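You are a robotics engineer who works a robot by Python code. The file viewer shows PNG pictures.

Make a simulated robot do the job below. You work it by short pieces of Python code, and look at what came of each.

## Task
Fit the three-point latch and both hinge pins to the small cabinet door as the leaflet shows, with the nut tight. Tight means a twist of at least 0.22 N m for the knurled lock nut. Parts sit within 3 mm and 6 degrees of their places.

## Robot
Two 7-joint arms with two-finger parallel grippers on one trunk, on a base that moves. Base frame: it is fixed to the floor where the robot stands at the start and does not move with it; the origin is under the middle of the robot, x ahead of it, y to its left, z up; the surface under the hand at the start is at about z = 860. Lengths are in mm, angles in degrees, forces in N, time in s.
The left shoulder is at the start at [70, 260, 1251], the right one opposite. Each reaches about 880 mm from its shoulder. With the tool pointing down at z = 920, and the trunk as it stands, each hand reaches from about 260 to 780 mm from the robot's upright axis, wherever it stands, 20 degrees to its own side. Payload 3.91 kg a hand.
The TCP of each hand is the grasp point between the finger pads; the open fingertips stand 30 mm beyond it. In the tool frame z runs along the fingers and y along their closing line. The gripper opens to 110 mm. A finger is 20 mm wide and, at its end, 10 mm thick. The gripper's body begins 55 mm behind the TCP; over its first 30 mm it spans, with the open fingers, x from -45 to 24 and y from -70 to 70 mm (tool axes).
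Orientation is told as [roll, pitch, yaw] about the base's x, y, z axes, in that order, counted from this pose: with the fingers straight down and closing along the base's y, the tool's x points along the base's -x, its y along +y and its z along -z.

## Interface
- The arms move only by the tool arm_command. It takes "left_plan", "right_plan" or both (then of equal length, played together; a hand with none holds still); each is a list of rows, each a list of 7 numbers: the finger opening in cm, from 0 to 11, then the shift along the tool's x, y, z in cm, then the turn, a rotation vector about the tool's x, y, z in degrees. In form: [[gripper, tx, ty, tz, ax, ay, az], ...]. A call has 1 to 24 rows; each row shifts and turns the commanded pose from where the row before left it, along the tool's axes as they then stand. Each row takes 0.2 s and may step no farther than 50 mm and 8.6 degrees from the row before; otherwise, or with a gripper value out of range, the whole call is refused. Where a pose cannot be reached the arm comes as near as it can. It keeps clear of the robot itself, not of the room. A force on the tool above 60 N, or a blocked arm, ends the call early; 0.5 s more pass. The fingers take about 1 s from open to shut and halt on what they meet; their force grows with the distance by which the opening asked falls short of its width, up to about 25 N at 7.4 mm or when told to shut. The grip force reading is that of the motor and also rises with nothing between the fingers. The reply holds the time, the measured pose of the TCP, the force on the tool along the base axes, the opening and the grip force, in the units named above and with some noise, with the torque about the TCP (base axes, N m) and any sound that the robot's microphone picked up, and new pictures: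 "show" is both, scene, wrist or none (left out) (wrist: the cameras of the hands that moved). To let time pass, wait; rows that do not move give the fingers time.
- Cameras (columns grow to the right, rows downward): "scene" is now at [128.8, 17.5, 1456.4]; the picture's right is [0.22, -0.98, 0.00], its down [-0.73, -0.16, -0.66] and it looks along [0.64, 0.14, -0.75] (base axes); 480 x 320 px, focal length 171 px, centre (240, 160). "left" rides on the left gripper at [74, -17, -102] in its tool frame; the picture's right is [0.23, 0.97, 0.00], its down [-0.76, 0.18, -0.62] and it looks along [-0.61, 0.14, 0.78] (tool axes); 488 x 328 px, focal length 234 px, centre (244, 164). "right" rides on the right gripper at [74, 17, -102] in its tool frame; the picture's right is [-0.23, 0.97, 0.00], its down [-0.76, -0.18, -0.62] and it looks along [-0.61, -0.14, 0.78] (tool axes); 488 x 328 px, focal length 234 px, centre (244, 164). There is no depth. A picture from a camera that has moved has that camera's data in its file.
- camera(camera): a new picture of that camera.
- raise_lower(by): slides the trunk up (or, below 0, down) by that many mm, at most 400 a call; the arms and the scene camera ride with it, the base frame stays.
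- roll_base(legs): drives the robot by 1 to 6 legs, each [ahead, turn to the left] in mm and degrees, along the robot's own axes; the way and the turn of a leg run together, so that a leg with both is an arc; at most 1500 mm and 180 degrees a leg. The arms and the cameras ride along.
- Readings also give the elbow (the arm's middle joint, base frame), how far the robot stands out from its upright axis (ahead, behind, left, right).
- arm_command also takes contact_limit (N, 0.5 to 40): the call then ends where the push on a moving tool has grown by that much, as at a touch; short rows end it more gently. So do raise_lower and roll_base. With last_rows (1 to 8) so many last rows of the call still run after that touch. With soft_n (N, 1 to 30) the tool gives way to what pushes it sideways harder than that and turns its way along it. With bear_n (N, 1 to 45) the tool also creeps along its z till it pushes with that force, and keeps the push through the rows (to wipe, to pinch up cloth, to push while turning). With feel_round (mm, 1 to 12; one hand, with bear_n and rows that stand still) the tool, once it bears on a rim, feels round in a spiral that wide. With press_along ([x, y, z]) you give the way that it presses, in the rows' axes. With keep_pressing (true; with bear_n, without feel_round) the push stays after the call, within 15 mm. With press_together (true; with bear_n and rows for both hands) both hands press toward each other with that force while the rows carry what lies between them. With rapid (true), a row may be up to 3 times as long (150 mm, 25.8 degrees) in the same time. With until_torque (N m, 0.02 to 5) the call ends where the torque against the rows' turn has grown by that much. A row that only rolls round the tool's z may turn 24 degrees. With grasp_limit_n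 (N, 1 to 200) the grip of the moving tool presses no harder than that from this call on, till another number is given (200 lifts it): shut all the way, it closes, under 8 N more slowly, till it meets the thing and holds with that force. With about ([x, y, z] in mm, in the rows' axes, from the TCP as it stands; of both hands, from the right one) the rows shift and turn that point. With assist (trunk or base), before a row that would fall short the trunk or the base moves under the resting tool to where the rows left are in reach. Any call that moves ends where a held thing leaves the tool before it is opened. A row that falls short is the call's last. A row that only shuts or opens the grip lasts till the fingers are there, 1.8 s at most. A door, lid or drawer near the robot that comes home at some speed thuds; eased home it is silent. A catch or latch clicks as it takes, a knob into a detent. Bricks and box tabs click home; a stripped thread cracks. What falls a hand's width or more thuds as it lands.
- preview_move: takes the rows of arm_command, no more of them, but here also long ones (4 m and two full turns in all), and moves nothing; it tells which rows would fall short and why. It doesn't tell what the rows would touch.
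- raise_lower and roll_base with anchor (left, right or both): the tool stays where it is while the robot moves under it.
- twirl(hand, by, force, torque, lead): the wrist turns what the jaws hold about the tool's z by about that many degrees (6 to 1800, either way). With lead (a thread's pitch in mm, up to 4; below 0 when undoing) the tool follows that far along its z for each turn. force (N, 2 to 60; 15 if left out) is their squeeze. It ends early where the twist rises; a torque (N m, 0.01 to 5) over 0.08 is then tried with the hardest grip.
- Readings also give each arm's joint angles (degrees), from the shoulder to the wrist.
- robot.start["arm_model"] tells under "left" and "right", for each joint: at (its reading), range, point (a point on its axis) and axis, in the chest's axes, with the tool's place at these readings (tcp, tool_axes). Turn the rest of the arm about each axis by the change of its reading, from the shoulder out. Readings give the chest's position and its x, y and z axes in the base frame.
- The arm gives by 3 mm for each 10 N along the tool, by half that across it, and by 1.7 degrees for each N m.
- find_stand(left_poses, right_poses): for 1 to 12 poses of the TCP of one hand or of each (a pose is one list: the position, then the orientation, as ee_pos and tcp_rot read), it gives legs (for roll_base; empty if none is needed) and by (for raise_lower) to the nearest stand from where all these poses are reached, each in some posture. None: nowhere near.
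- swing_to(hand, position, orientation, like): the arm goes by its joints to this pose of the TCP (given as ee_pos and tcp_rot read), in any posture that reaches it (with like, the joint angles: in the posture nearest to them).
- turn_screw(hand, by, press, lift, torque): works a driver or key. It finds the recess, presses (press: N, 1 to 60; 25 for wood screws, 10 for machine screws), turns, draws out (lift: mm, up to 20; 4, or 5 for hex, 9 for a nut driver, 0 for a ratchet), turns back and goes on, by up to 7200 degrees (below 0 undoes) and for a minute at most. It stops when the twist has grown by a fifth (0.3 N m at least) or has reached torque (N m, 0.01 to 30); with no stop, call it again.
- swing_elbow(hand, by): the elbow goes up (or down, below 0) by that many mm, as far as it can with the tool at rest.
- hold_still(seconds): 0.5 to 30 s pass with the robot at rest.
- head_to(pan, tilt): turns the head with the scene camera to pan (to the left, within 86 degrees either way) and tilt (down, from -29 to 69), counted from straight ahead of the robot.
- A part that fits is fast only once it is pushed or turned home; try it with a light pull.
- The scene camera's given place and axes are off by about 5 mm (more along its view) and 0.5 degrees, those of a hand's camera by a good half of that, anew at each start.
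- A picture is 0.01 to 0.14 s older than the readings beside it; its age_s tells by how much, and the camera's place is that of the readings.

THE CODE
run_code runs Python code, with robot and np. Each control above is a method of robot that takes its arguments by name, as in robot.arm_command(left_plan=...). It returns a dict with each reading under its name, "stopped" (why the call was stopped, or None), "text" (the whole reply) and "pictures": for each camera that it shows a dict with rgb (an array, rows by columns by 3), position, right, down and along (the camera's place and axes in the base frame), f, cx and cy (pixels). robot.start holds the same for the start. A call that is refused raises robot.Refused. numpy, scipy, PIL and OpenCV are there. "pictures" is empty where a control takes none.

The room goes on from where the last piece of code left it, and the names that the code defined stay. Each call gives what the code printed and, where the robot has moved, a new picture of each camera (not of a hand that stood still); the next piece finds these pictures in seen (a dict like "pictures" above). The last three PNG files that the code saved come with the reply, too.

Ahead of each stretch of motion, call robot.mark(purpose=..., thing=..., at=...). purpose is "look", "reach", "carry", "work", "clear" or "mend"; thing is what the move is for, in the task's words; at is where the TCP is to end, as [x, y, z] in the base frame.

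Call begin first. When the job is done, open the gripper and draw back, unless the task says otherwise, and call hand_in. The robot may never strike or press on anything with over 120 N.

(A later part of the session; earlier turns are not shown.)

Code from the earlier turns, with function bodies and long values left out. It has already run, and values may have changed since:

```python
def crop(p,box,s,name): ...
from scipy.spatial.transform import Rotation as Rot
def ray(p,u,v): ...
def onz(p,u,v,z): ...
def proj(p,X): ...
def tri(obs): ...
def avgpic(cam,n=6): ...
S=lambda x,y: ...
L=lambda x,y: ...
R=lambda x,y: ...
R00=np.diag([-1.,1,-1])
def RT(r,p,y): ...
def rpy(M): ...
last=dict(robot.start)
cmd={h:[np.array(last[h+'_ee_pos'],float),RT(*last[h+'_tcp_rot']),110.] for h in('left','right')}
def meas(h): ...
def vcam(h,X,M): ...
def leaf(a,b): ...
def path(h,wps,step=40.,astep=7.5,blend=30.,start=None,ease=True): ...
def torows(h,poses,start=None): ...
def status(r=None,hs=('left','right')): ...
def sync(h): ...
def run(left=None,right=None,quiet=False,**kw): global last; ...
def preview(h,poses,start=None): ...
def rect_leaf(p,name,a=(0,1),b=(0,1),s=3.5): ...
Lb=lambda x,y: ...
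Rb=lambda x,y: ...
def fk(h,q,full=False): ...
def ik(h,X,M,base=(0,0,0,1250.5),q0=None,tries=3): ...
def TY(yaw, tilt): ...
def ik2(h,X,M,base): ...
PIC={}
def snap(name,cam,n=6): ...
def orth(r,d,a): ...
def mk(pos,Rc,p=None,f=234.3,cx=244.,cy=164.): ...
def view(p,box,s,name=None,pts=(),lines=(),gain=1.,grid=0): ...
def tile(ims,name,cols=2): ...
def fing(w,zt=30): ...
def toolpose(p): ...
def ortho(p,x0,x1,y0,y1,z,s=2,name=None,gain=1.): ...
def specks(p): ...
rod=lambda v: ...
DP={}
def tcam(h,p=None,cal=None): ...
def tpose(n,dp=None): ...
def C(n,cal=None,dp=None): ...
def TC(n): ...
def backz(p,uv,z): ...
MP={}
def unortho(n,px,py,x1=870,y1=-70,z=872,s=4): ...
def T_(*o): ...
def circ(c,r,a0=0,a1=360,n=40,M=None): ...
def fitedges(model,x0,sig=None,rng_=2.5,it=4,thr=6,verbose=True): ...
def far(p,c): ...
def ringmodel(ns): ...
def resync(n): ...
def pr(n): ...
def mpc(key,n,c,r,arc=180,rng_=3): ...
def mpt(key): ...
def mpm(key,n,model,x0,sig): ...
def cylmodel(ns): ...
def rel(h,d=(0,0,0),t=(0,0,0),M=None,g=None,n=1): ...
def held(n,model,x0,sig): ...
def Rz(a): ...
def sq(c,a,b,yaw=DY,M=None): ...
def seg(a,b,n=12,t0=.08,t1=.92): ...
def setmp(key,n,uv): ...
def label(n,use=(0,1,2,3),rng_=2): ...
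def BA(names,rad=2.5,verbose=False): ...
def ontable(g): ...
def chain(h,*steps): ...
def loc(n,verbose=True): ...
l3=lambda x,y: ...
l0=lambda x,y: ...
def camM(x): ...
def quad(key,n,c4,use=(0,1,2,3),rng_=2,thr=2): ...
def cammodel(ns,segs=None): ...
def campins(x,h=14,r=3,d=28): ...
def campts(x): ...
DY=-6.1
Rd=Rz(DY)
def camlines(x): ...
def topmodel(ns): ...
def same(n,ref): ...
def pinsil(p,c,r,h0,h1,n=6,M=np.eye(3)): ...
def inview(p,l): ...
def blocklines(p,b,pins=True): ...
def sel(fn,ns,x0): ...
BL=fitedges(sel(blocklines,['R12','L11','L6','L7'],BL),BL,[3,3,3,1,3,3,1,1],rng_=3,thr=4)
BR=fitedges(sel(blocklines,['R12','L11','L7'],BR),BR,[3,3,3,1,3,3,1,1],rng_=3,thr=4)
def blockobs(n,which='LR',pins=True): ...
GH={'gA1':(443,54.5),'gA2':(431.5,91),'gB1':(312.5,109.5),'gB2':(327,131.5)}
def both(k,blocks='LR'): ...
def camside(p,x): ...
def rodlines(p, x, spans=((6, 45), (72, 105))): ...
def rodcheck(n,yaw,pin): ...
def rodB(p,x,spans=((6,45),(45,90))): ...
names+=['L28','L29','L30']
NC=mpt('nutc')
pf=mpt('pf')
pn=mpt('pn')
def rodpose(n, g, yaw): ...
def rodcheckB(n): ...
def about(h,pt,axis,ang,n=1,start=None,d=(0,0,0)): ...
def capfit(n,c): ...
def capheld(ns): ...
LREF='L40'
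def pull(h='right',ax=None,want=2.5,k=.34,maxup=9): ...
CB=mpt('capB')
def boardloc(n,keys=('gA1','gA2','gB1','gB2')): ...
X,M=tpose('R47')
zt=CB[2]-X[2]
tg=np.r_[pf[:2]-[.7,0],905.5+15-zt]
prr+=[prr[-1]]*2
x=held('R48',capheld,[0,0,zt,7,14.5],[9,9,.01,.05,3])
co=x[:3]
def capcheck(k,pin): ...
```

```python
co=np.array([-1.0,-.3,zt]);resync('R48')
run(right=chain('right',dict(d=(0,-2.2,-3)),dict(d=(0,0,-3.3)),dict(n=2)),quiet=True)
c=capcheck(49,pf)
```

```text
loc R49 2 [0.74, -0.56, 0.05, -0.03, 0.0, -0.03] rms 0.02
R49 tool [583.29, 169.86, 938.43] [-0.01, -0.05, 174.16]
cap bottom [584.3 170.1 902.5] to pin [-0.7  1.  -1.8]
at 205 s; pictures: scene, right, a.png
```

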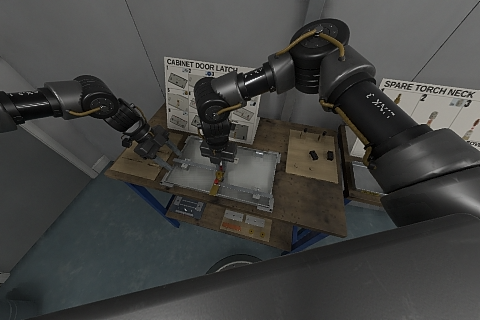

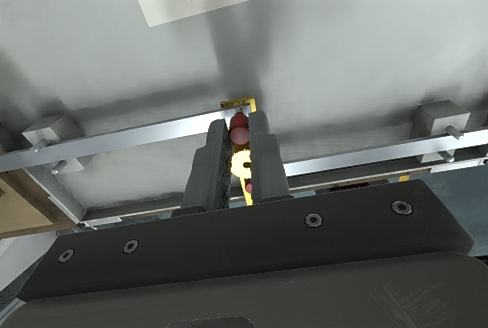

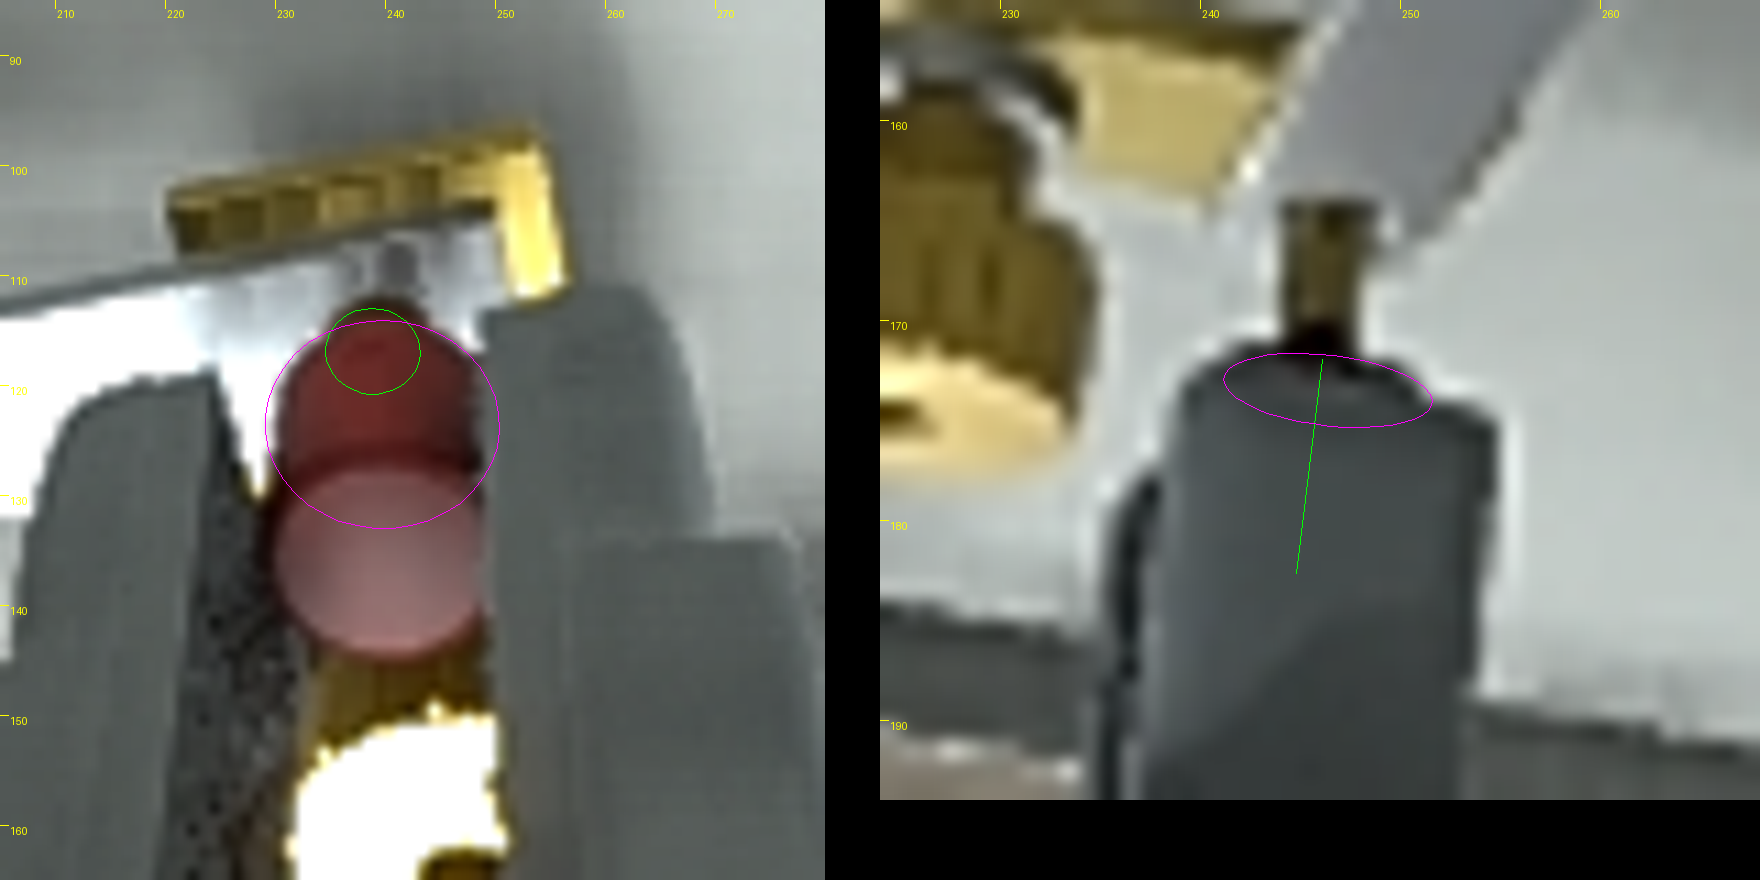

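```python
resync('R49')
run(right=chain('right',dict(d=(-.3,.55,-1)),dict(d=(0,0,-8.5),n=6)),contact_limit=3)
c=capcheck(50,pf)
```

```text
t 206.3 stopped stopped in row 5 (right hand): the force on the tool changed by as much as was asked; the commanded pose now lies on the row's line, as far along as the tool got
right pos [582.7, 171.8, 933.6] rot [-0.1, 0.0, 174.1] F [0.6, -0.5, -0.5] T [0.01, 0.0, 0.05] w 13.2 gf 24.9
  >> right joints allow a turn about the tool's z of: [140.0, -210.0]
  >> stopped in row 5 (right hand): the force on the tool changed by as much as was asked; the commanded pose now lies on the row's line, as far along as the tool got
loc R50 2 [0.07, 0.77, 0.63, -0.0, 0.0, -0.04] rms 0.01
R50 tool [582.27, 171.04, 935.73] [0.1, 0.06, 174.21]
cap bottom [583.3 171.2 899.8] to pin [ 0.3 -0.1  0.9]
at 206 s; pictures: scene, a.png
```

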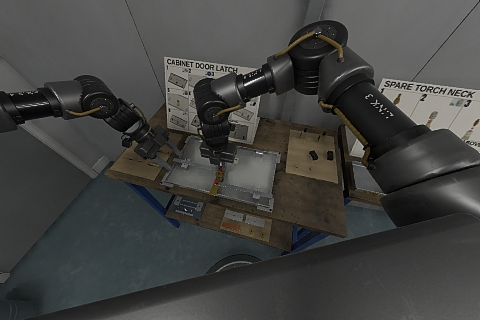

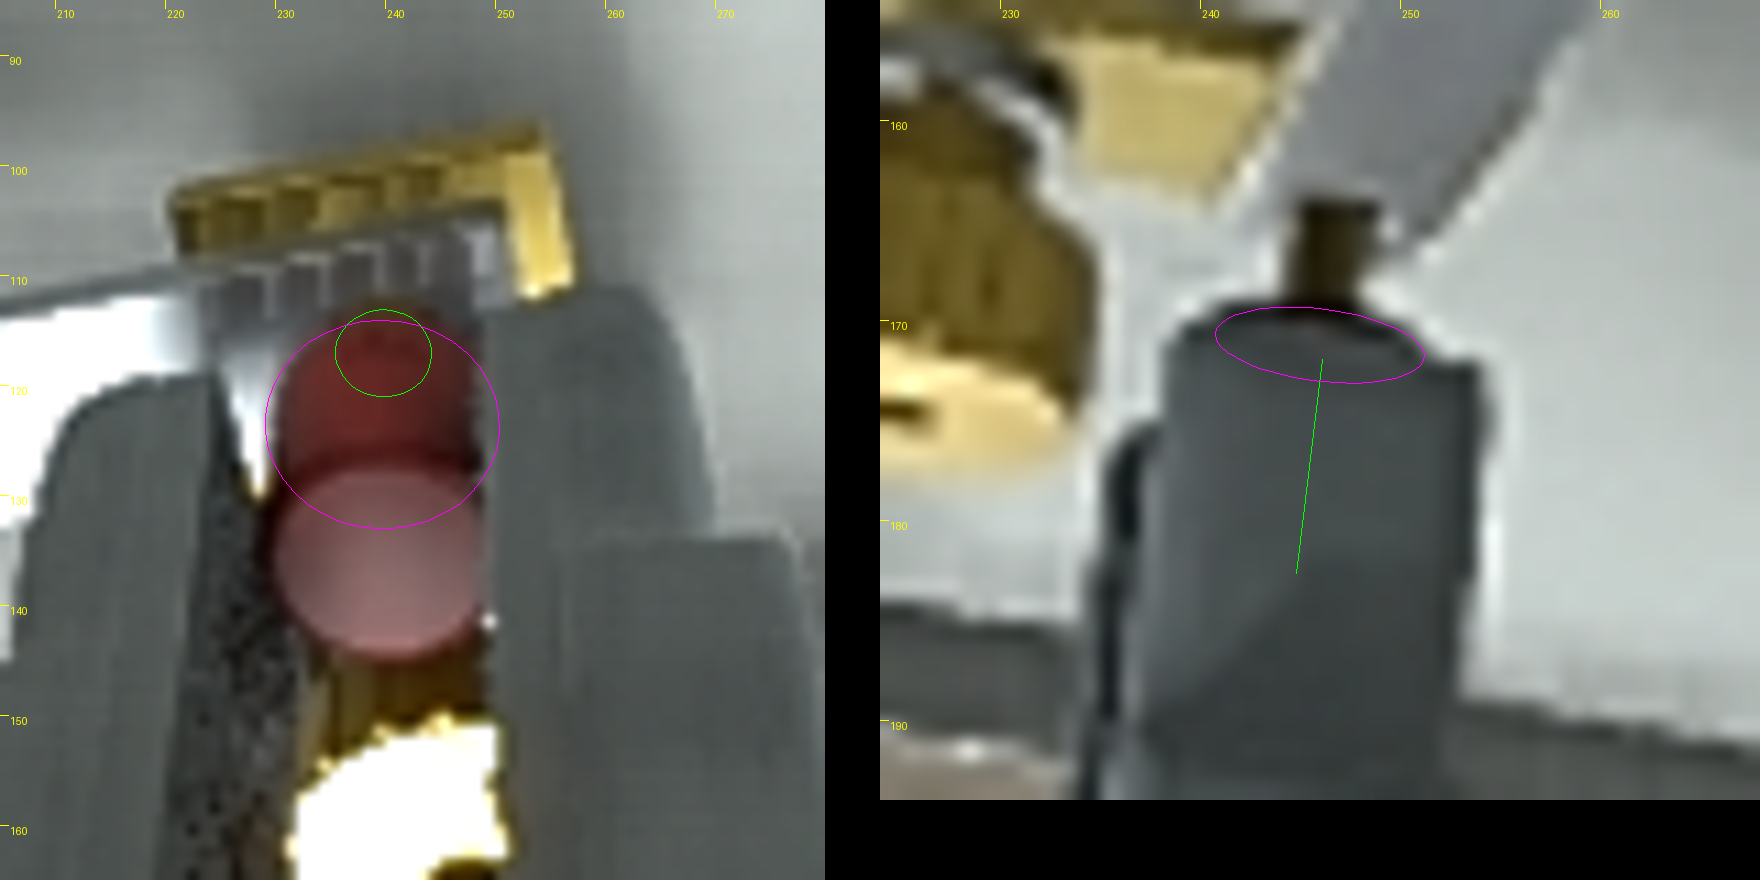

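```python
resync('R50')
run(right=chain('right',dict(d=(.75,-.2,0)),dict(d=(0,0,-7),n=5)),contact_limit=4)
c=capcheck(51,pf)
```

```text
t 207.8 stopped None
right pos [582.0, 171.1, 927.4] rot [-0.1, 0.1, 174.1] F [2.4, 0.9, 1.0] T [0.03, -0.06, -0.02] w 13.2 gf 24.8
  >> right joints allow a turn about the tool's z of: [140.0, -210.0]
loc R51 2 [0.28, -0.61, 0.04, -0.01, 0.0, 0.01] rms 0.01
R51 tool [582.16, 170.56, 928.35] [0.02, 0.07, 174.15]
cap bottom [583.2 170.7 892.5] to pin [0.4 0.3 8.3]
at 208 s; pictures: scene, right, a.png
```

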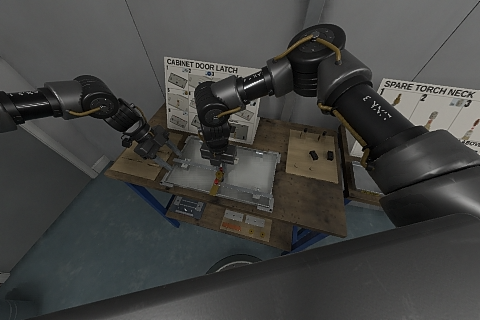

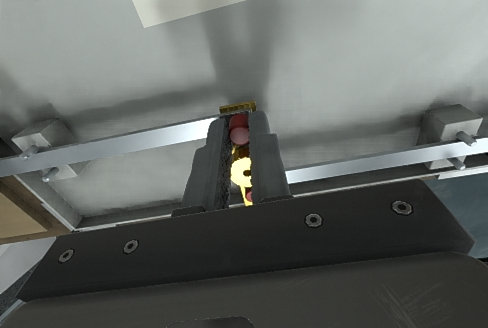

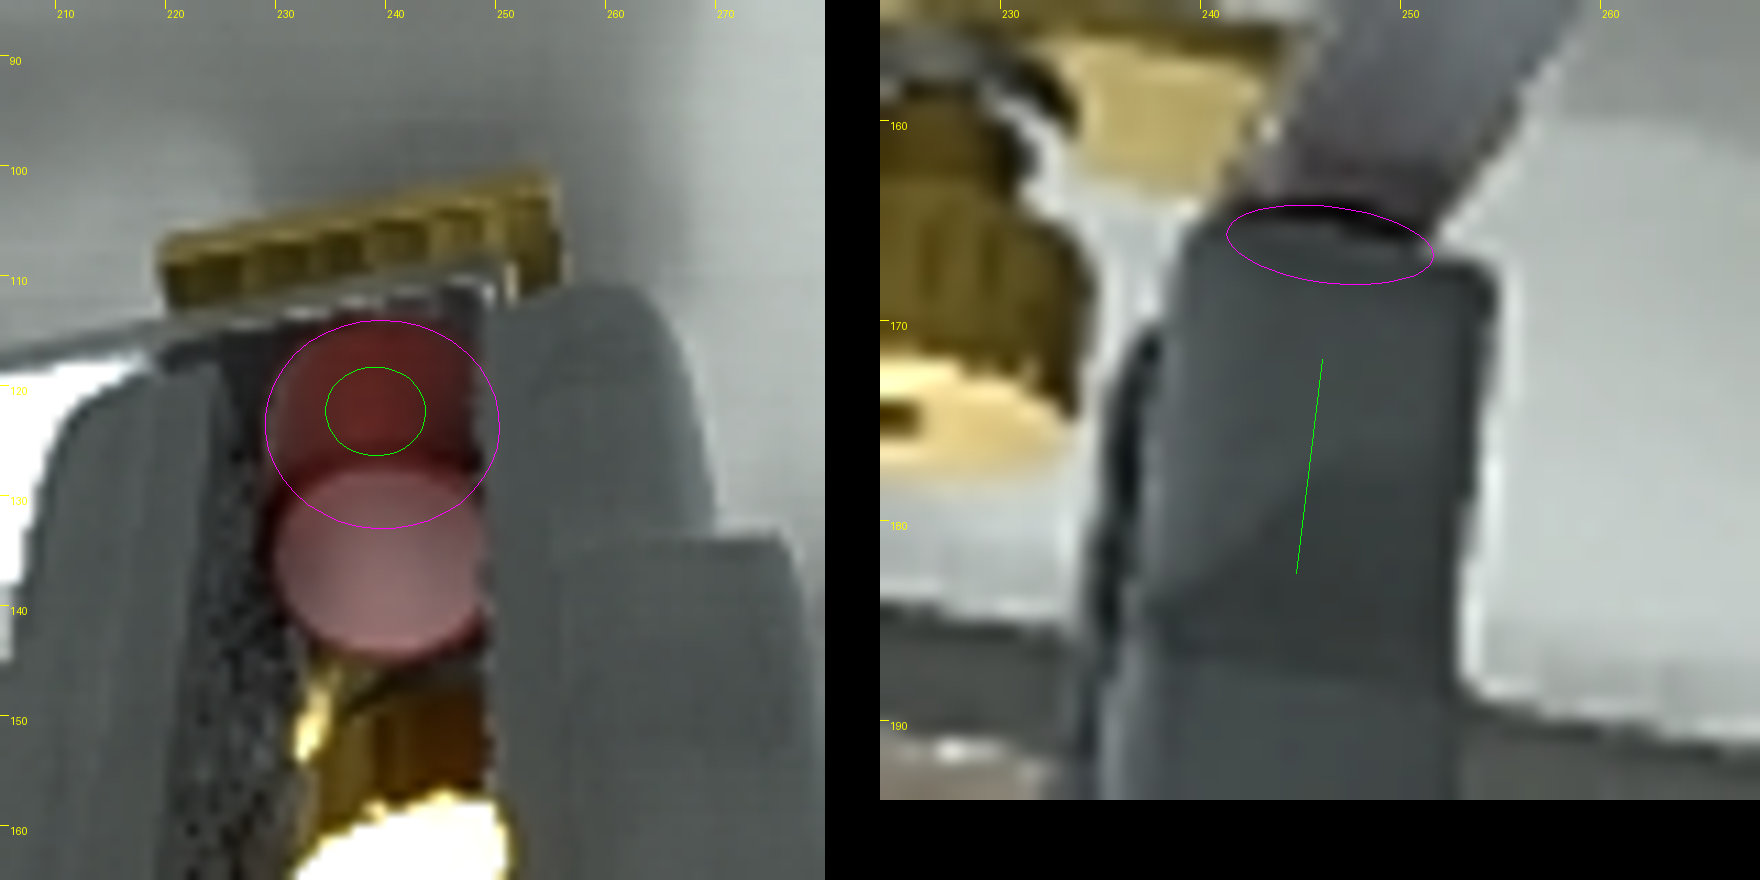

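```python
resync('R51')
robot.mark(purpose='work',thing='second red cap',at=[582.5,170.7,926])
r=run(right=chain('right',dict(d=(.4,.1,0)),dict(n=6)),bear_n=17)
if r.get('heard'): pull(k=.44)
c=capcheck(52,pf)
```

```text
t 209.4 stopped None
right pos [583.0, 171.0, 923.7] rot [-0.2, 0.1, 174.0] F [3.1, -1.5, 15.7] T [-0.01, -0.06, -0.03] w 13.2 gf 24.8
  >> left_mean force: [0.1, 0.01, -0.06]
  >> right_mean force: [2.78, -0.78, 14.31]
  >> right joints allow a turn about the tool's z of: [150.0, -210.0]
  >> heard: snap
back 7.4 F [0.08, 0.02, -1.19] [583.2, 171.1, 923.9] None None
back 8.0 F [-0.83, -0.65, -5.49] [583.2, 171.2, 923.9] None None
loc R52 2 [0.69, 0.5, -0.06, 0.03, -0.01, 0.01] rms 0.01
R52 tool [582.53, 170.77, 926.26] [0.05, -0.18, 174.08]
cap bottom [583.4 170.9 890.4] to pin [ 0.1  0.1 10.4]
at 211 s; pictures: scene, a.png
```

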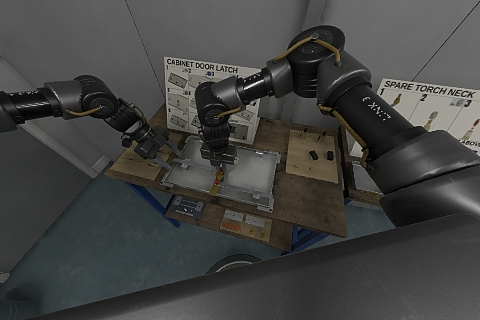

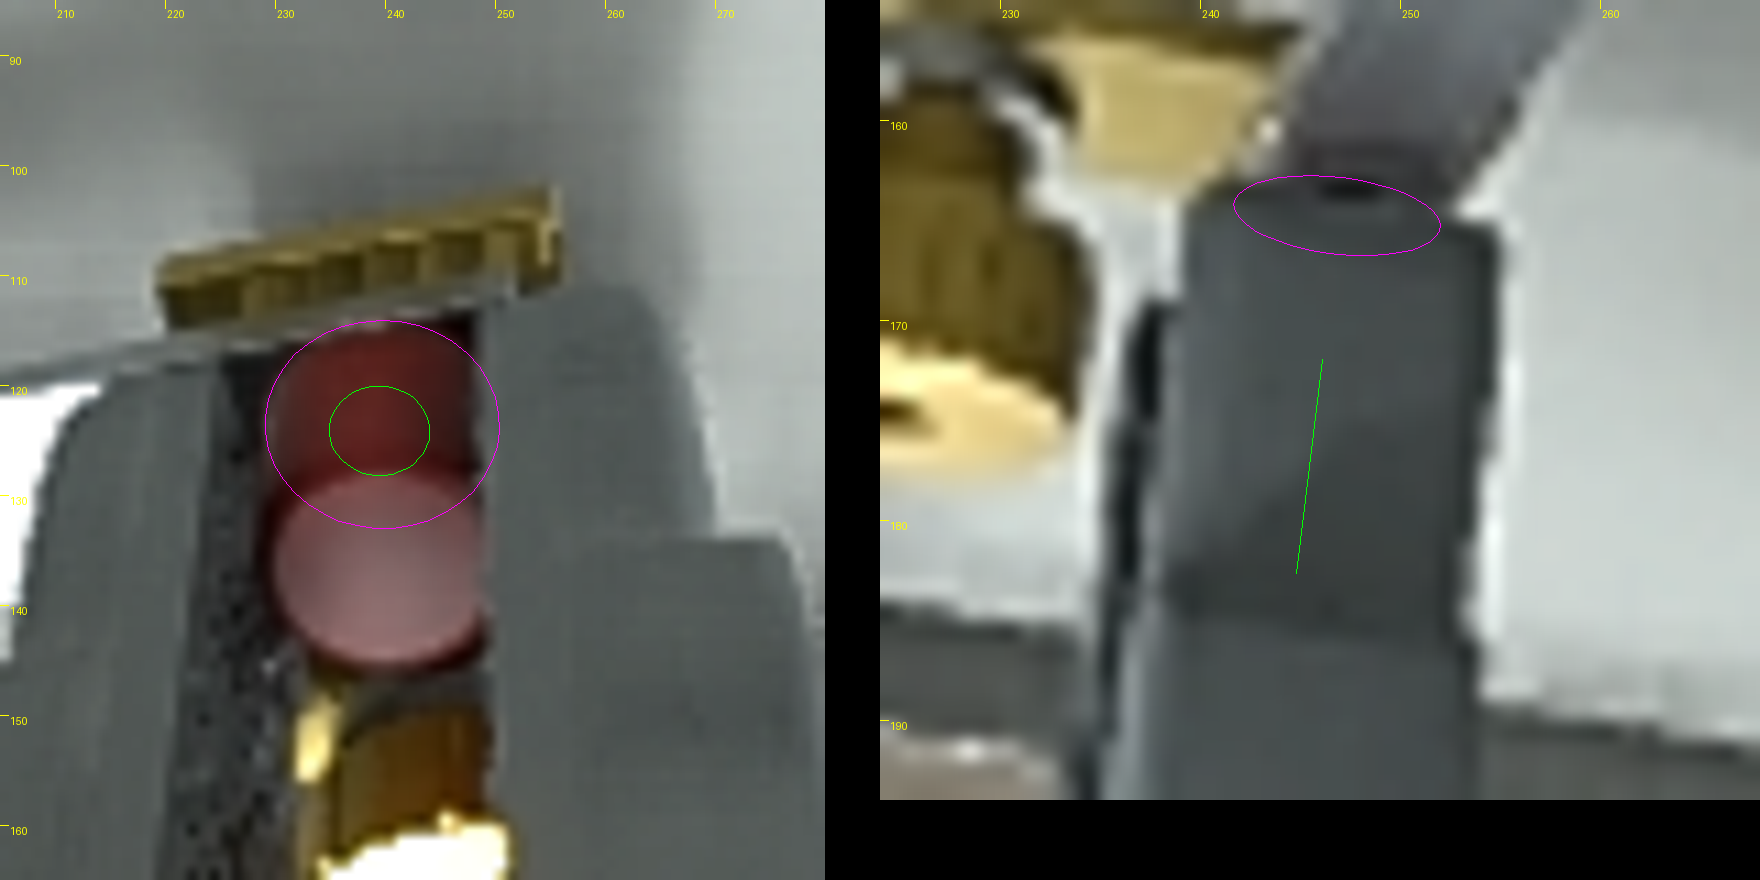

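```python
resync('R52');G={k:T_(*MP[k])[0] for k in GH}
robot.mark(purpose='clear',thing='second red cap',at=[583,171,975])
run(right=rel('right',g=24),quiet=True)
gc=(G['gB1']+G['gB2'])/2;gy=np.degrees(np.arctan2(*(G['gB2']-G['gB1'])[1::-1]))%360;print(gc,gy)
tg=np.r_[gc[:2],885.5-10+30.5]
robot.mark(purpose='reach',thing='first guide',at=tg.tolist())
prr=path('right',[(cmd['right'][0]+[0,0,48],None),(tg+[0,0,62],TY(gy,0),30),(tg+[0,0,17],None)],step=38,blend=25);prr+=[prr[-1]]*2
run(right=prr)
snap('R53','right');snap('L53','left');same('L53',LREF)
for k in GH:
    if inview(C('R53'),circ(G[k],4)): mpc(k,'R53',G[k],3,rng_=4)
names.append('R53');BA(names,2.5);pr('R53');G={k:mpt(k) for k in GH}
view(C('R53'),(190,70,300,180),8,'a.png',grid=10,gain=1.5);view(C('L53'),(185,130,270,190),14,'b.png',grid=10,gain=1.5)
```

```text
[ 722.8 -192.   885.9] 199.3252653488194
t 216.1 stopped None
right pos [723.2, -192.5, 921.8] rot [0.1, 0.0, -160.8] F [0.0, 0.0, -0.1] T [0.02, -0.01, -0.02] w 30.4 gf 0.1
  >> left_mean force: [0.13, 0.12, -0.16]
  >> right_mean force: [-0.12, -0.25, -0.61]
  >> right joints allow a turn about the tool's z of: [210.0, -130.0]
fit [741.19, -262.33, 3.04] n 30 / 30 med px 0.1
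fit [720.39, -259.46, 3.04] n 30 / 30 med px 0.1
fit [731.7, -188.82, 3.06] n 30 / 30 med px 0.09
fit [711.64, -195.77, 2.98] n 30 / 30 med px 0.09
BA tracks 97 med 0.05 fing 0.65 man 0.1 {'left': [-2.02, -0.78, 1.91, -0.17, 0.04, 0.05], 'right': [-0.11, 1.36, 1.49, -0.08, 0.36, 0.05], 'z0': 861.19, 'g': [1.21, 9.51, 30.46]}
R53 tool [722.15, -193.16, 922.13] [0.03, 0.16, -160.75]
gA1 [742.28, -261.92, 886.07] [0.0, 0.1, 0.0, 0.0, 0.0]
gA2 [721.54, -259.12, 886.12] [0.0, 0.0, 0.0, 0.0, 0.0]
gB1 [732.72, -188.52, 886.0] [0.0, 0.0, 0.0, 0.0, 0.0]
gB2 [712.79, -195.51, 885.79] [0.0, 0.0, 0.1, 0.0, 0.0, 0.0, 0.0, 0.0]
at 216 s; pictures: scene, right, a.png, b.png
```

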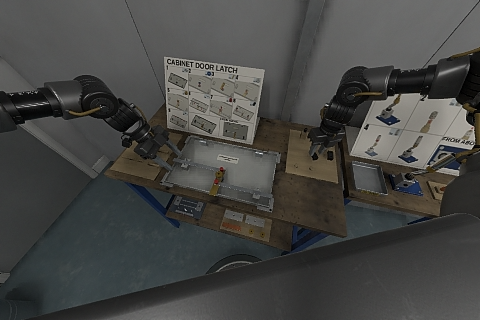

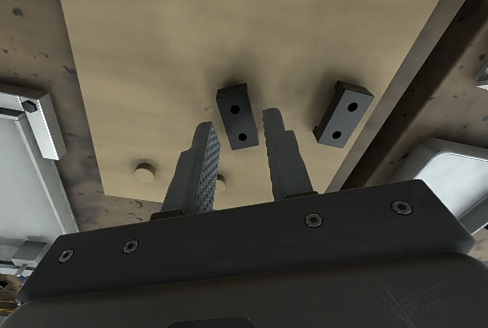

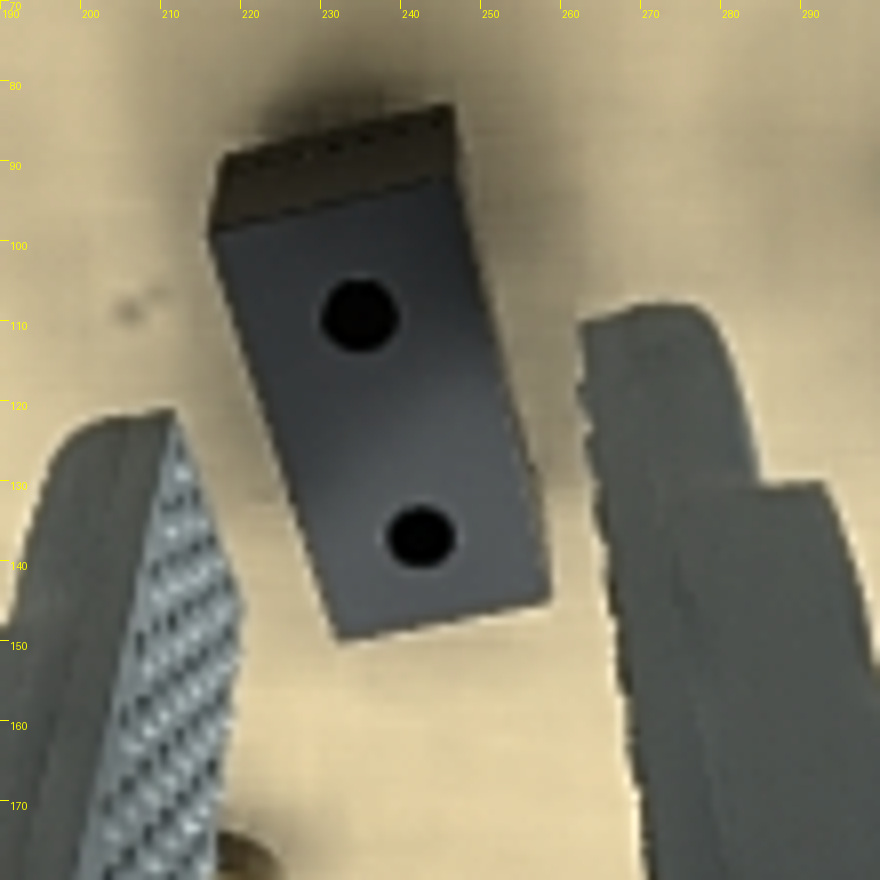

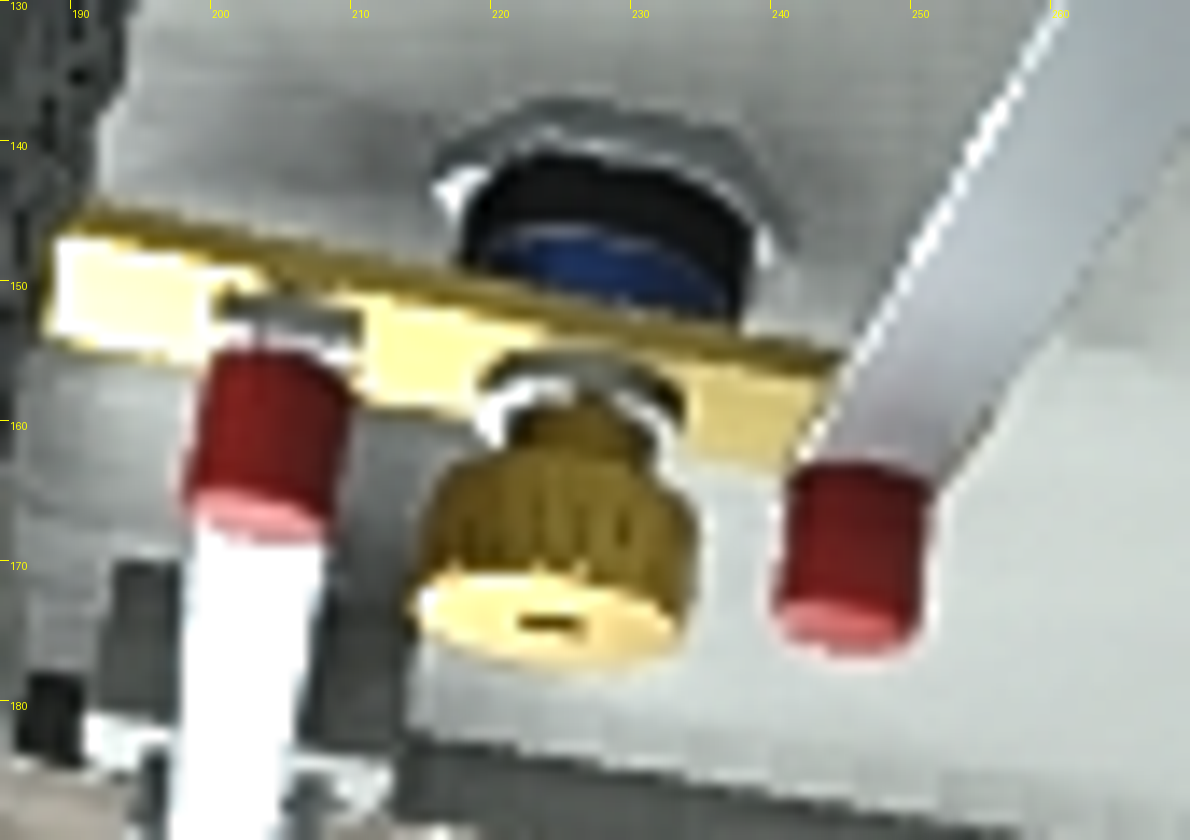

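```python
resync('R53')
gc=(G['gB1']+G['gB2'])/2;tg=np.r_[gc[:2],886-9+30.5]
run(right=rel('right',d=(tg-cmd['right'][0])*[.8,.8,1],M=TY(gy,0),n=2)+[(tg,TY(gy,0),30.4)],quiet=True)
run(right=rel('right',g=0))
boardloc('R54',('gA1','gA2'));X,M=tpose('R54');zt=886-X[2]
def guidemodel(ns):
    def m(x):
        p=C(ns[0]);Mg=Rot.from_euler('yz',[x[4],x[3]],degrees=True).as_matrix();T=lambda P:x[:3]+np.array(P,float)@Mg.T
        return [(p,circ(T([s*10.5,0,0]),3.05,0,345,20,M=Mg)) for s in(-1,1)]+[(p,T(seg([x[5]/2,-8,0],[x[5]/2,2,0],8))),(p,T(seg([-x[5]/2,-9,-x[6]],[-x[5]/2,9,-x[6]],10))),(p,T(seg([-x[5]/2,-9,0],[-x[5]/2,9,0],10)))]+[(p,T(seg([-20,-9,0],[-11,-9,0],6)))]
    return m
gx=held('R54',guidemodel,[0,0,zt,0,0,42,16.5],[9,9,.01,3,.01,2,2])
view(PIC['_t'],(200,85,290,175),8,'b.png',gain=1.5,lines=[l for p,l in guidemodel(['_t'])(gx)])
resync('R54')
tg=np.r_[BR[:2],900.5+22+16.5-zt]
robot.mark(purpose='carry',thing='first guide',at=tg.tolist())
prr=path('right',[(cmd['right'][0]+[0,0,62],None),(tg+[0,0,18],TY(DY+180,0)),(tg,None)],step=35,blend=25);prr+=[prr[-1]]*2
run(right=prr)
snap('R55','right');pr('R55')
view(C('R55'),(170,40,330,190),7,'a.png',grid=10,gain=1.3,lines=[l for p,l in blocklines(C('R55'),np.r_[BR[:3],DY,41.8,23.8,10.55,2.45])])
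```

```text
t 217.7 stopped None
right pos [724.4, -190.9, 906.0] rot [-0.1, -0.3, -160.8] F [-0.6, -0.3, 0.1] T [0.01, -0.02, 0.02] w 18.8 gf 24.8
  >> left_mean force: [0.05, -0.26, 0.09]
  >> right_mean force: [-0.07, -0.21, 0.16]
  >> right joints allow a turn about the tool's z of: [210.0, -130.0]
fit [741.59, -261.3, 3.07] n 30 / 30 med px 0.1
fit [720.85, -258.57, 3.03] n 30 / 30 med px 0.09
BA tracks 97 med 0.05 fing 0.64 man 0.1 {'left': [-2.02, -0.78, 1.91, -0.17, 0.03, 0.05], 'right': [-0.1, 1.39, 1.46, -0.08, 0.36, 0.05], 'z0': 861.2, 'g': [1.22, 9.51, 30.47]}
R54 tool [723.22, -191.69, 908.24] [-0.08, -0.32, -160.72]
fit [0.47, -0.07, -22.24, 0.5, 0.0, 39.24, 16.68] n 67 / 74 med px 0.11
t 220.9 stopped None
right pos [512.8, 30.3, 959.2] rot [0.0, -0.1, 173.9] F [-0.8, 0.7, 0.9] T [-0.03, -0.01, 0.02] w 18.8 gf 25.2
  >> left_mean force: [-0.16, 0.31, 0.14]
  >> right_mean force: [0.12, -0.08, -0.3]
  >> right joints allow a turn about the tool's z of: [120.0, -220.0]
R55 tool [511.65, 29.85, 961.22] [-0.02, 0.07, 173.95]
at 221 s; pictures: scene, right, b.png, a.png
```

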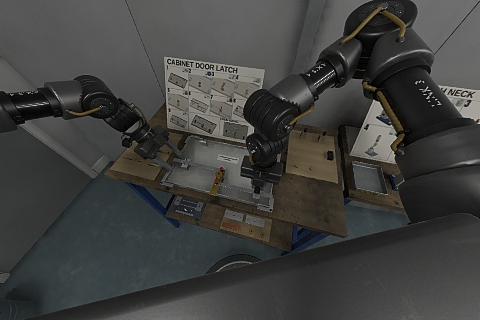

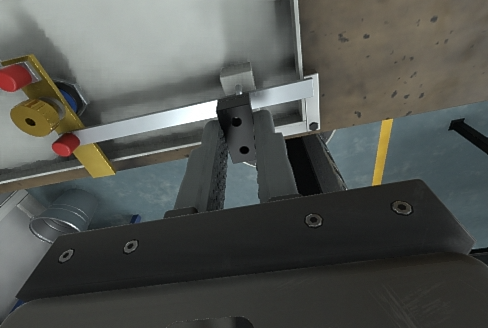

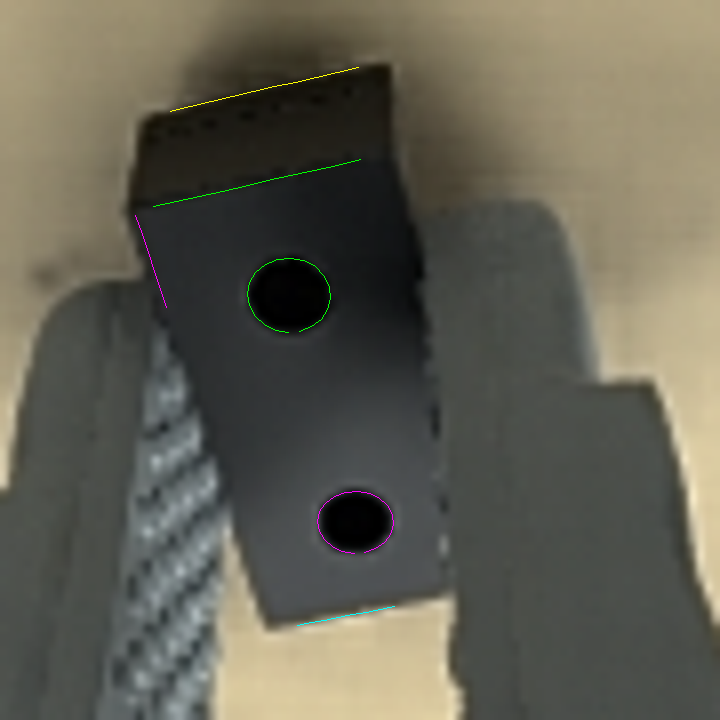

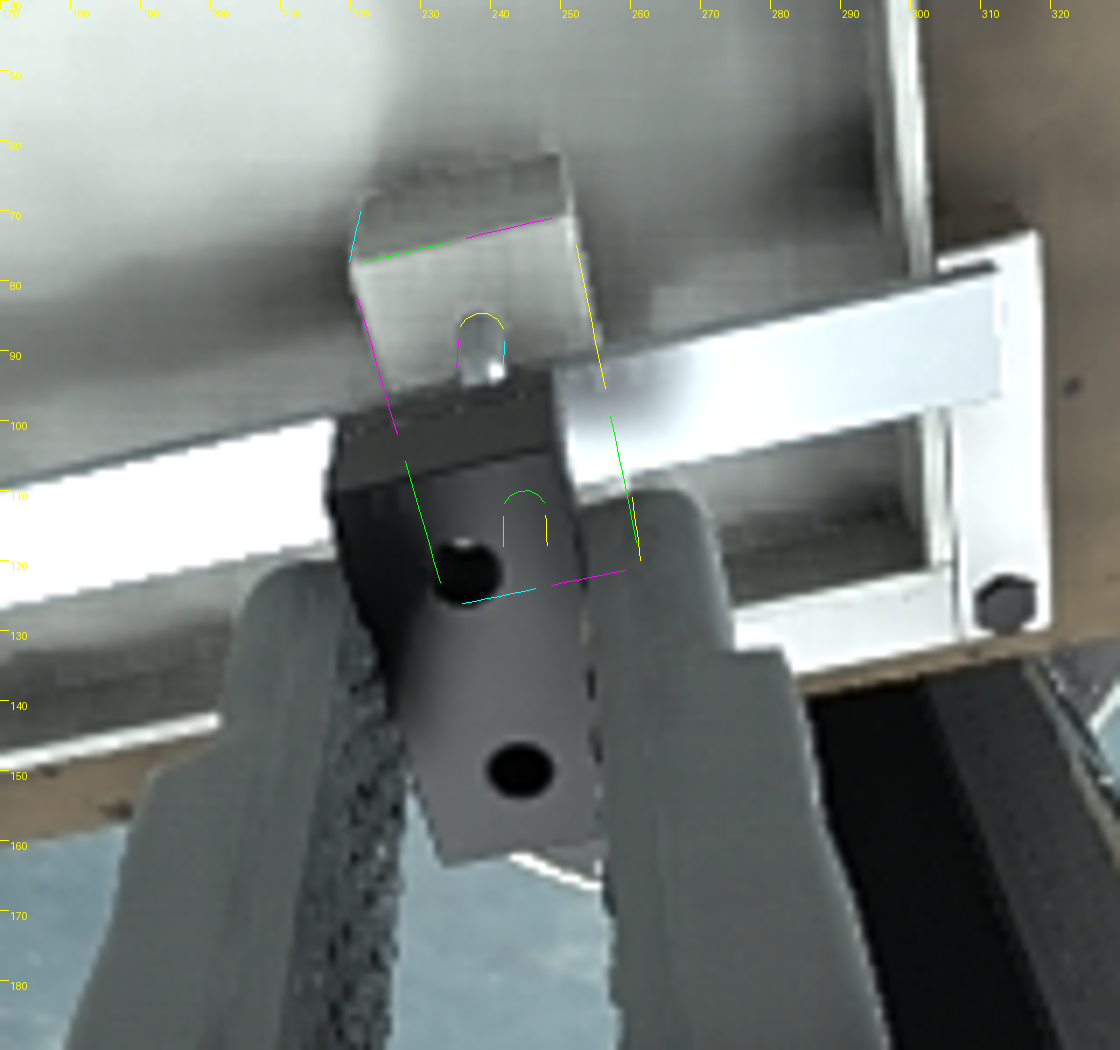

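```python
def blockfront(n,k,pin=True,L=9):
    b=BL if k=='L' else BR;p=C(n)
    def m(x):
        c=np.r_[x,b[2]];T=lambda P:c+np.array(P,float)@Rd.T
        o=[(p,T(seg([20.9,-11.9,0],[20.9,11.9,0],16)))]+[(p,T(seg([20.9,s*11.9,0],[20.9-L,s*11.9,0],8))) for s in(-1,1)]
        if pin:q=T([10.55,0,0]);a=far(p,q);o+=pinsil(p,q,2.45,1,7)+[(p,circ(q,2.45,a+110,a+250,8))]
        return o
    x=fitedges(m,b[:2],[3,3],rng_=3,thr=4);setmp('blk'+k,n,proj(p,np.r_[x,b[2]]))
blockfront('R55','R');mpc('nutc','R55',NC,3.1,rng_=3);names.append('R55');BA(names,2.5);pr('R55');BR[:3]=mpt('blkR');NC=mpt('nutc')
gx=held('R55',guidemodel,gx,[9,9,.01,3,.01,2,2])
def guideoff(n,b):
    X,M=tpose(n);c=X+M@R00@(gx[:3]-[0,0,12]);yw=rpy(M)[2]+gx[3];print('guide hole bottom',c.round(2),'to block',(b[:3]+[0,0,13]-c).round(2),'yaw err',round((DY-yw+90)%180-90,2));return b[:3]+[0,0,13]-c
d=guideoff('R55',BR);resync('R55')
run(right=chain('right',dict(d=np.r_[d[:2]*.8,-10],M=TY(DY+180-gx[3],0)),dict(d=(0,0,d[2]+10+3),n=2),dict(n=2)),quiet=True)
def guidecheck(n,b):
    snap(n,'right');mpc('nutc',n,NC,3.1,rng_=4);names.append(n);BA(names,3);pr(n);d=guideoff(n,b)
    view(C(n),(195,70,295,175),9,'a.png',grid=10,gain=1.5,lines=[sq(b[:3],41.8,23.8,DY)]);return d
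d=guidecheck('R56',BR)
```

```text
fit [511.8, 28.78] n 51 / 52 med px 0.2
fit [556.04, 174.85, 3.15] n 30 / 30 med px 0.11
BA tracks 97 med 0.05 fing 0.64 man 0.1 {'left': [-2.01, -0.78, 1.9, -0.17, 0.03, 0.05], 'right': [-0.1, 1.38, 1.46, -0.08, 0.36, 0.05], 'z0': 861.21, 'g': [1.22, 9.51, 30.47]}
R55 tool [511.7, 30.02, 961.03] [-0.02, 0.07, 173.98]
blkR [511.93, 28.86, 887.44] [0.1, 0.1, 0.2, 0.1, 0.1, 0.1, 0.1, 0.1, 0.1, 0.0, 0.0, 0.1, 0.1, 0.0, 0.0, 0.0, 0.0, 0.0, 0.1]
nutc [556.07, 174.74, 910.64] [0.1, 0.3, 0.1, 0.1, 0.1, 0.1, 0.2, 0.1, 0.1, 0.1, 0.1, 0.3, 0.0, 0.0, 0.0, 0.0, 0.1]
fit [0.48, 0.02, -22.24, -0.25, 0.0, 39.4, 16.67] n 60 / 74 med px 0.19
guide hole bottom [511.3  30.1 926.8] to block [  0.7  -1.2 -26.3] yaw err 0.17
fit [556.43, 174.22, 3.12] n 27 / 30 med px 0.09
BA tracks 96 med 0.05 fing 0.64 man 0.1 {'left': [-2.02, -0.78, 1.92, -0.17, 0.03, 0.05], 'right': [-0.11, 1.37, 1.45, -0.08, 0.36, 0.05], 'z0': 861.2, 'g': [1.21, 9.51, 30.46]}
R56 tool [511.76, 29.14, 939.09] [-0.04, -0.01, 173.94]
guide hole bottom [511.3  29.2 904.9] to block [ 0.7 -0.3 -4.4] yaw err 0.21
at 222 s; pictures: scene, right, a.png
```

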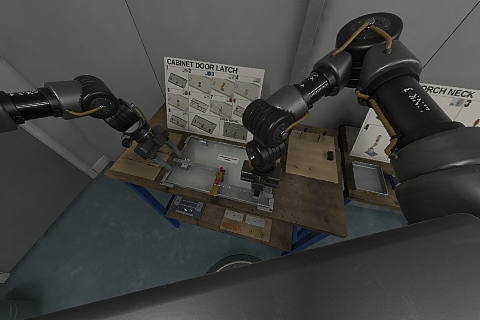

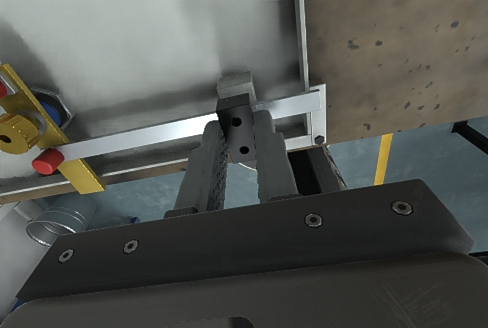

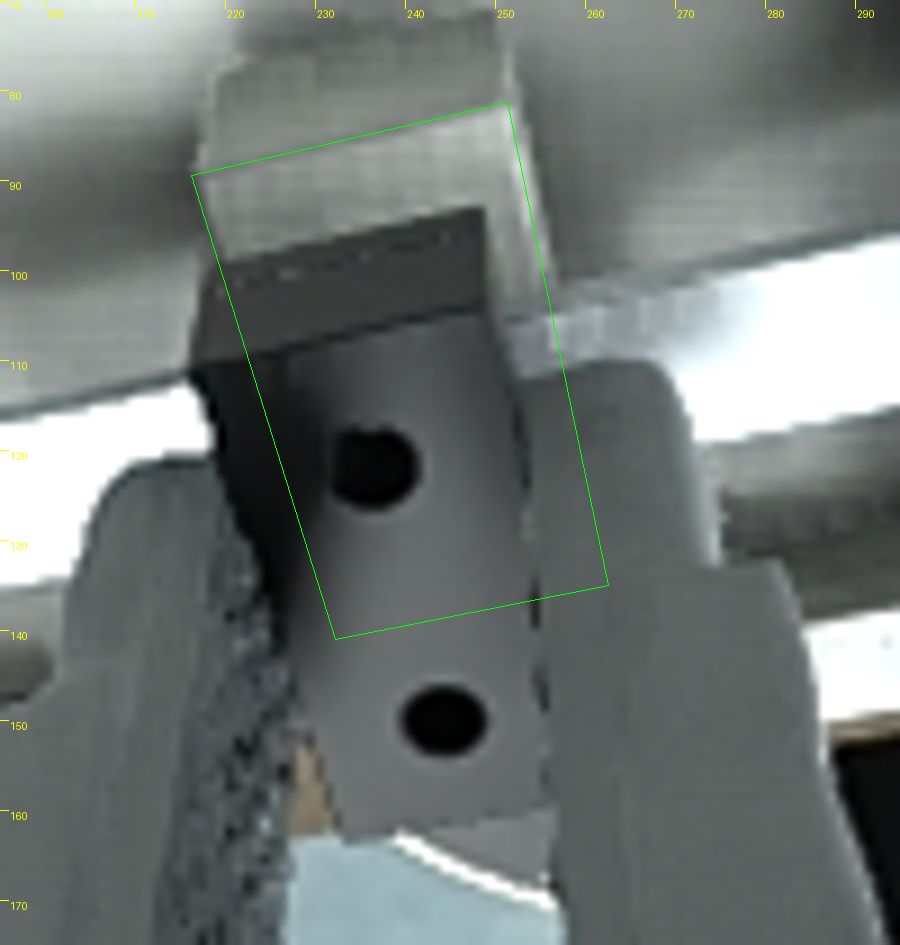

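```python
resync('R56')
run(right=chain('right',dict(d=(.5,-.3,-2)),dict(d=(0,0,-9),n=6)),contact_limit=3.5)
d=guidecheck('R57',BR)
```

```text
t 224.1 stopped None
right pos [512.8, 29.0, 926.3] rot [0.0, -0.1, 173.9] F [0.4, 0.7, -0.3] T [-0.01, 0.0, 0.04] w 18.8 gf 24.9
  >> right joints allow a turn about the tool's z of: [120.0, -220.0]
fit [561.74, 171.45, 0.95] n 24 / 30 med px 0.15
BA tracks 96 med 0.05 fing 0.62 man 0.1 {'left': [-2.1, -0.8, 2.04, -0.17, 0.04, 0.05], 'right': [-0.26, 1.34, 1.52, -0.07, 0.36, 0.04], 'z0': 861.11, 'g': [1.16, 9.49, 30.38]}
R57 tool [508.62, 29.92, 929.53] [-0.01, 0.04, 174.11]
guide hole bottom [508.2  30.  895.3] to block [ 3.8 -1.1  5.2] yaw err 0.04
at 224 s; pictures: scene, right, a.png
```

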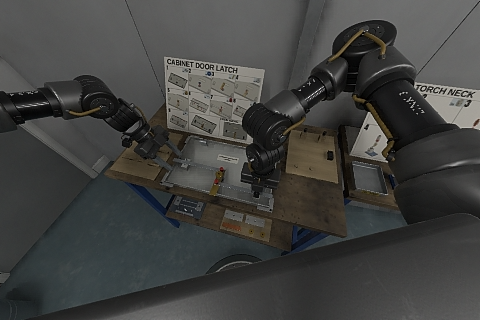

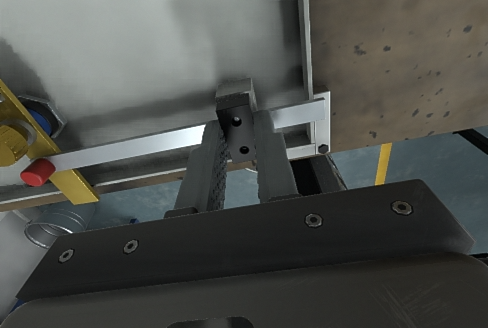

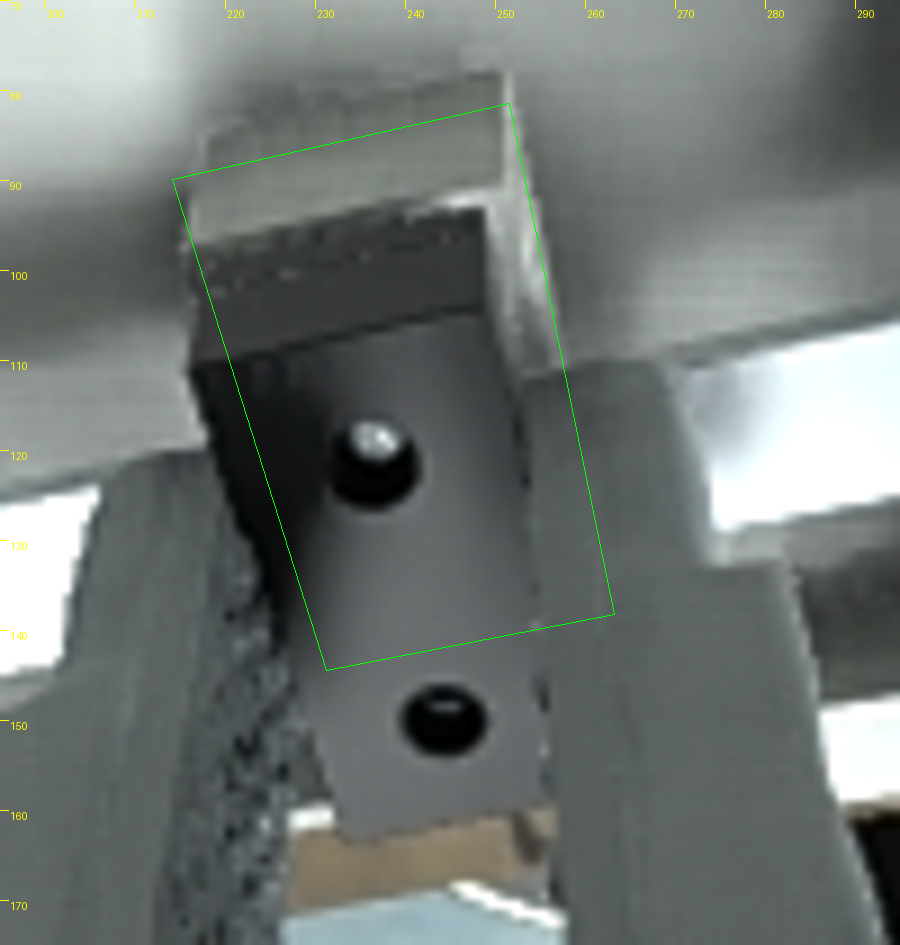

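```python
MP['nutc']=[o for o in MP['nutc'] if o[0] not in('R57','R56')];DP['R57']=np.zeros(6);BA(names,3);guideoff('R57',BR);resync('R57')
robot.mark(purpose='work',thing='first guide',at=[512.3,28.9,925.5])
r=run(right=chain('right',dict(d=(0,0,-1)),dict(n=7)),bear_n=18)
if r.get('heard'): pull(k=.46)
snap('R58','right');names.append('R58');BA(names,3);guideoff('R58',BR)
view(C('R58'),(195,70,295,175),9,'a.png',grid=10,gain=1.5,lines=[sq(BR[:3],41.8,23.8,DY)])
```

```text
BA tracks 96 med 0.05 fing 0.64 man 0.1 {'left': [-2.02, -0.78, 1.91, -0.17, 0.03, 0.05], 'right': [-0.11, 1.37, 1.45, -0.08, 0.36, 0.05], 'z0': 861.21, 'g': [1.22, 9.51, 30.46]}
guide hole bottom [512.8  29.2 893.8] to block [-0.9 -0.3  6.7] yaw err 0.16
t 225.9 stopped None
right pos [513.7, 28.2, 923.8] rot [-0.1, 0.1, 173.9] F [0.5, -1.3, 17.6] T [-0.03, 0.02, 0.02] w 18.8 gf 25.1
  >> left_mean force: [0.12, -0.1, 0.01]
  >> right_mean force: [0.6, -2.21, 17.85]
  >> right joints allow a turn about the tool's z of: [120.0, -220.0]
  >> heard: snap
back 9 F [-0.04, 0.04, -1.07] [513.2, 29.4, 927.9] pop None
BA tracks 96 med 0.05 fing 0.64 man 0.1 {'left': [-2.02, -0.78, 1.91, -0.17, 0.03, 0.05], 'right': [-0.11, 1.37, 1.45, -0.08, 0.36, 0.05], 'z0': 861.21, 'g': [1.22, 9.51, 30.46]}
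guide hole bottom [511.6  28.6 895.6] to block [0.3 0.3 4.9] yaw err 0.24
at 227 s; pictures: scene, a.png
```

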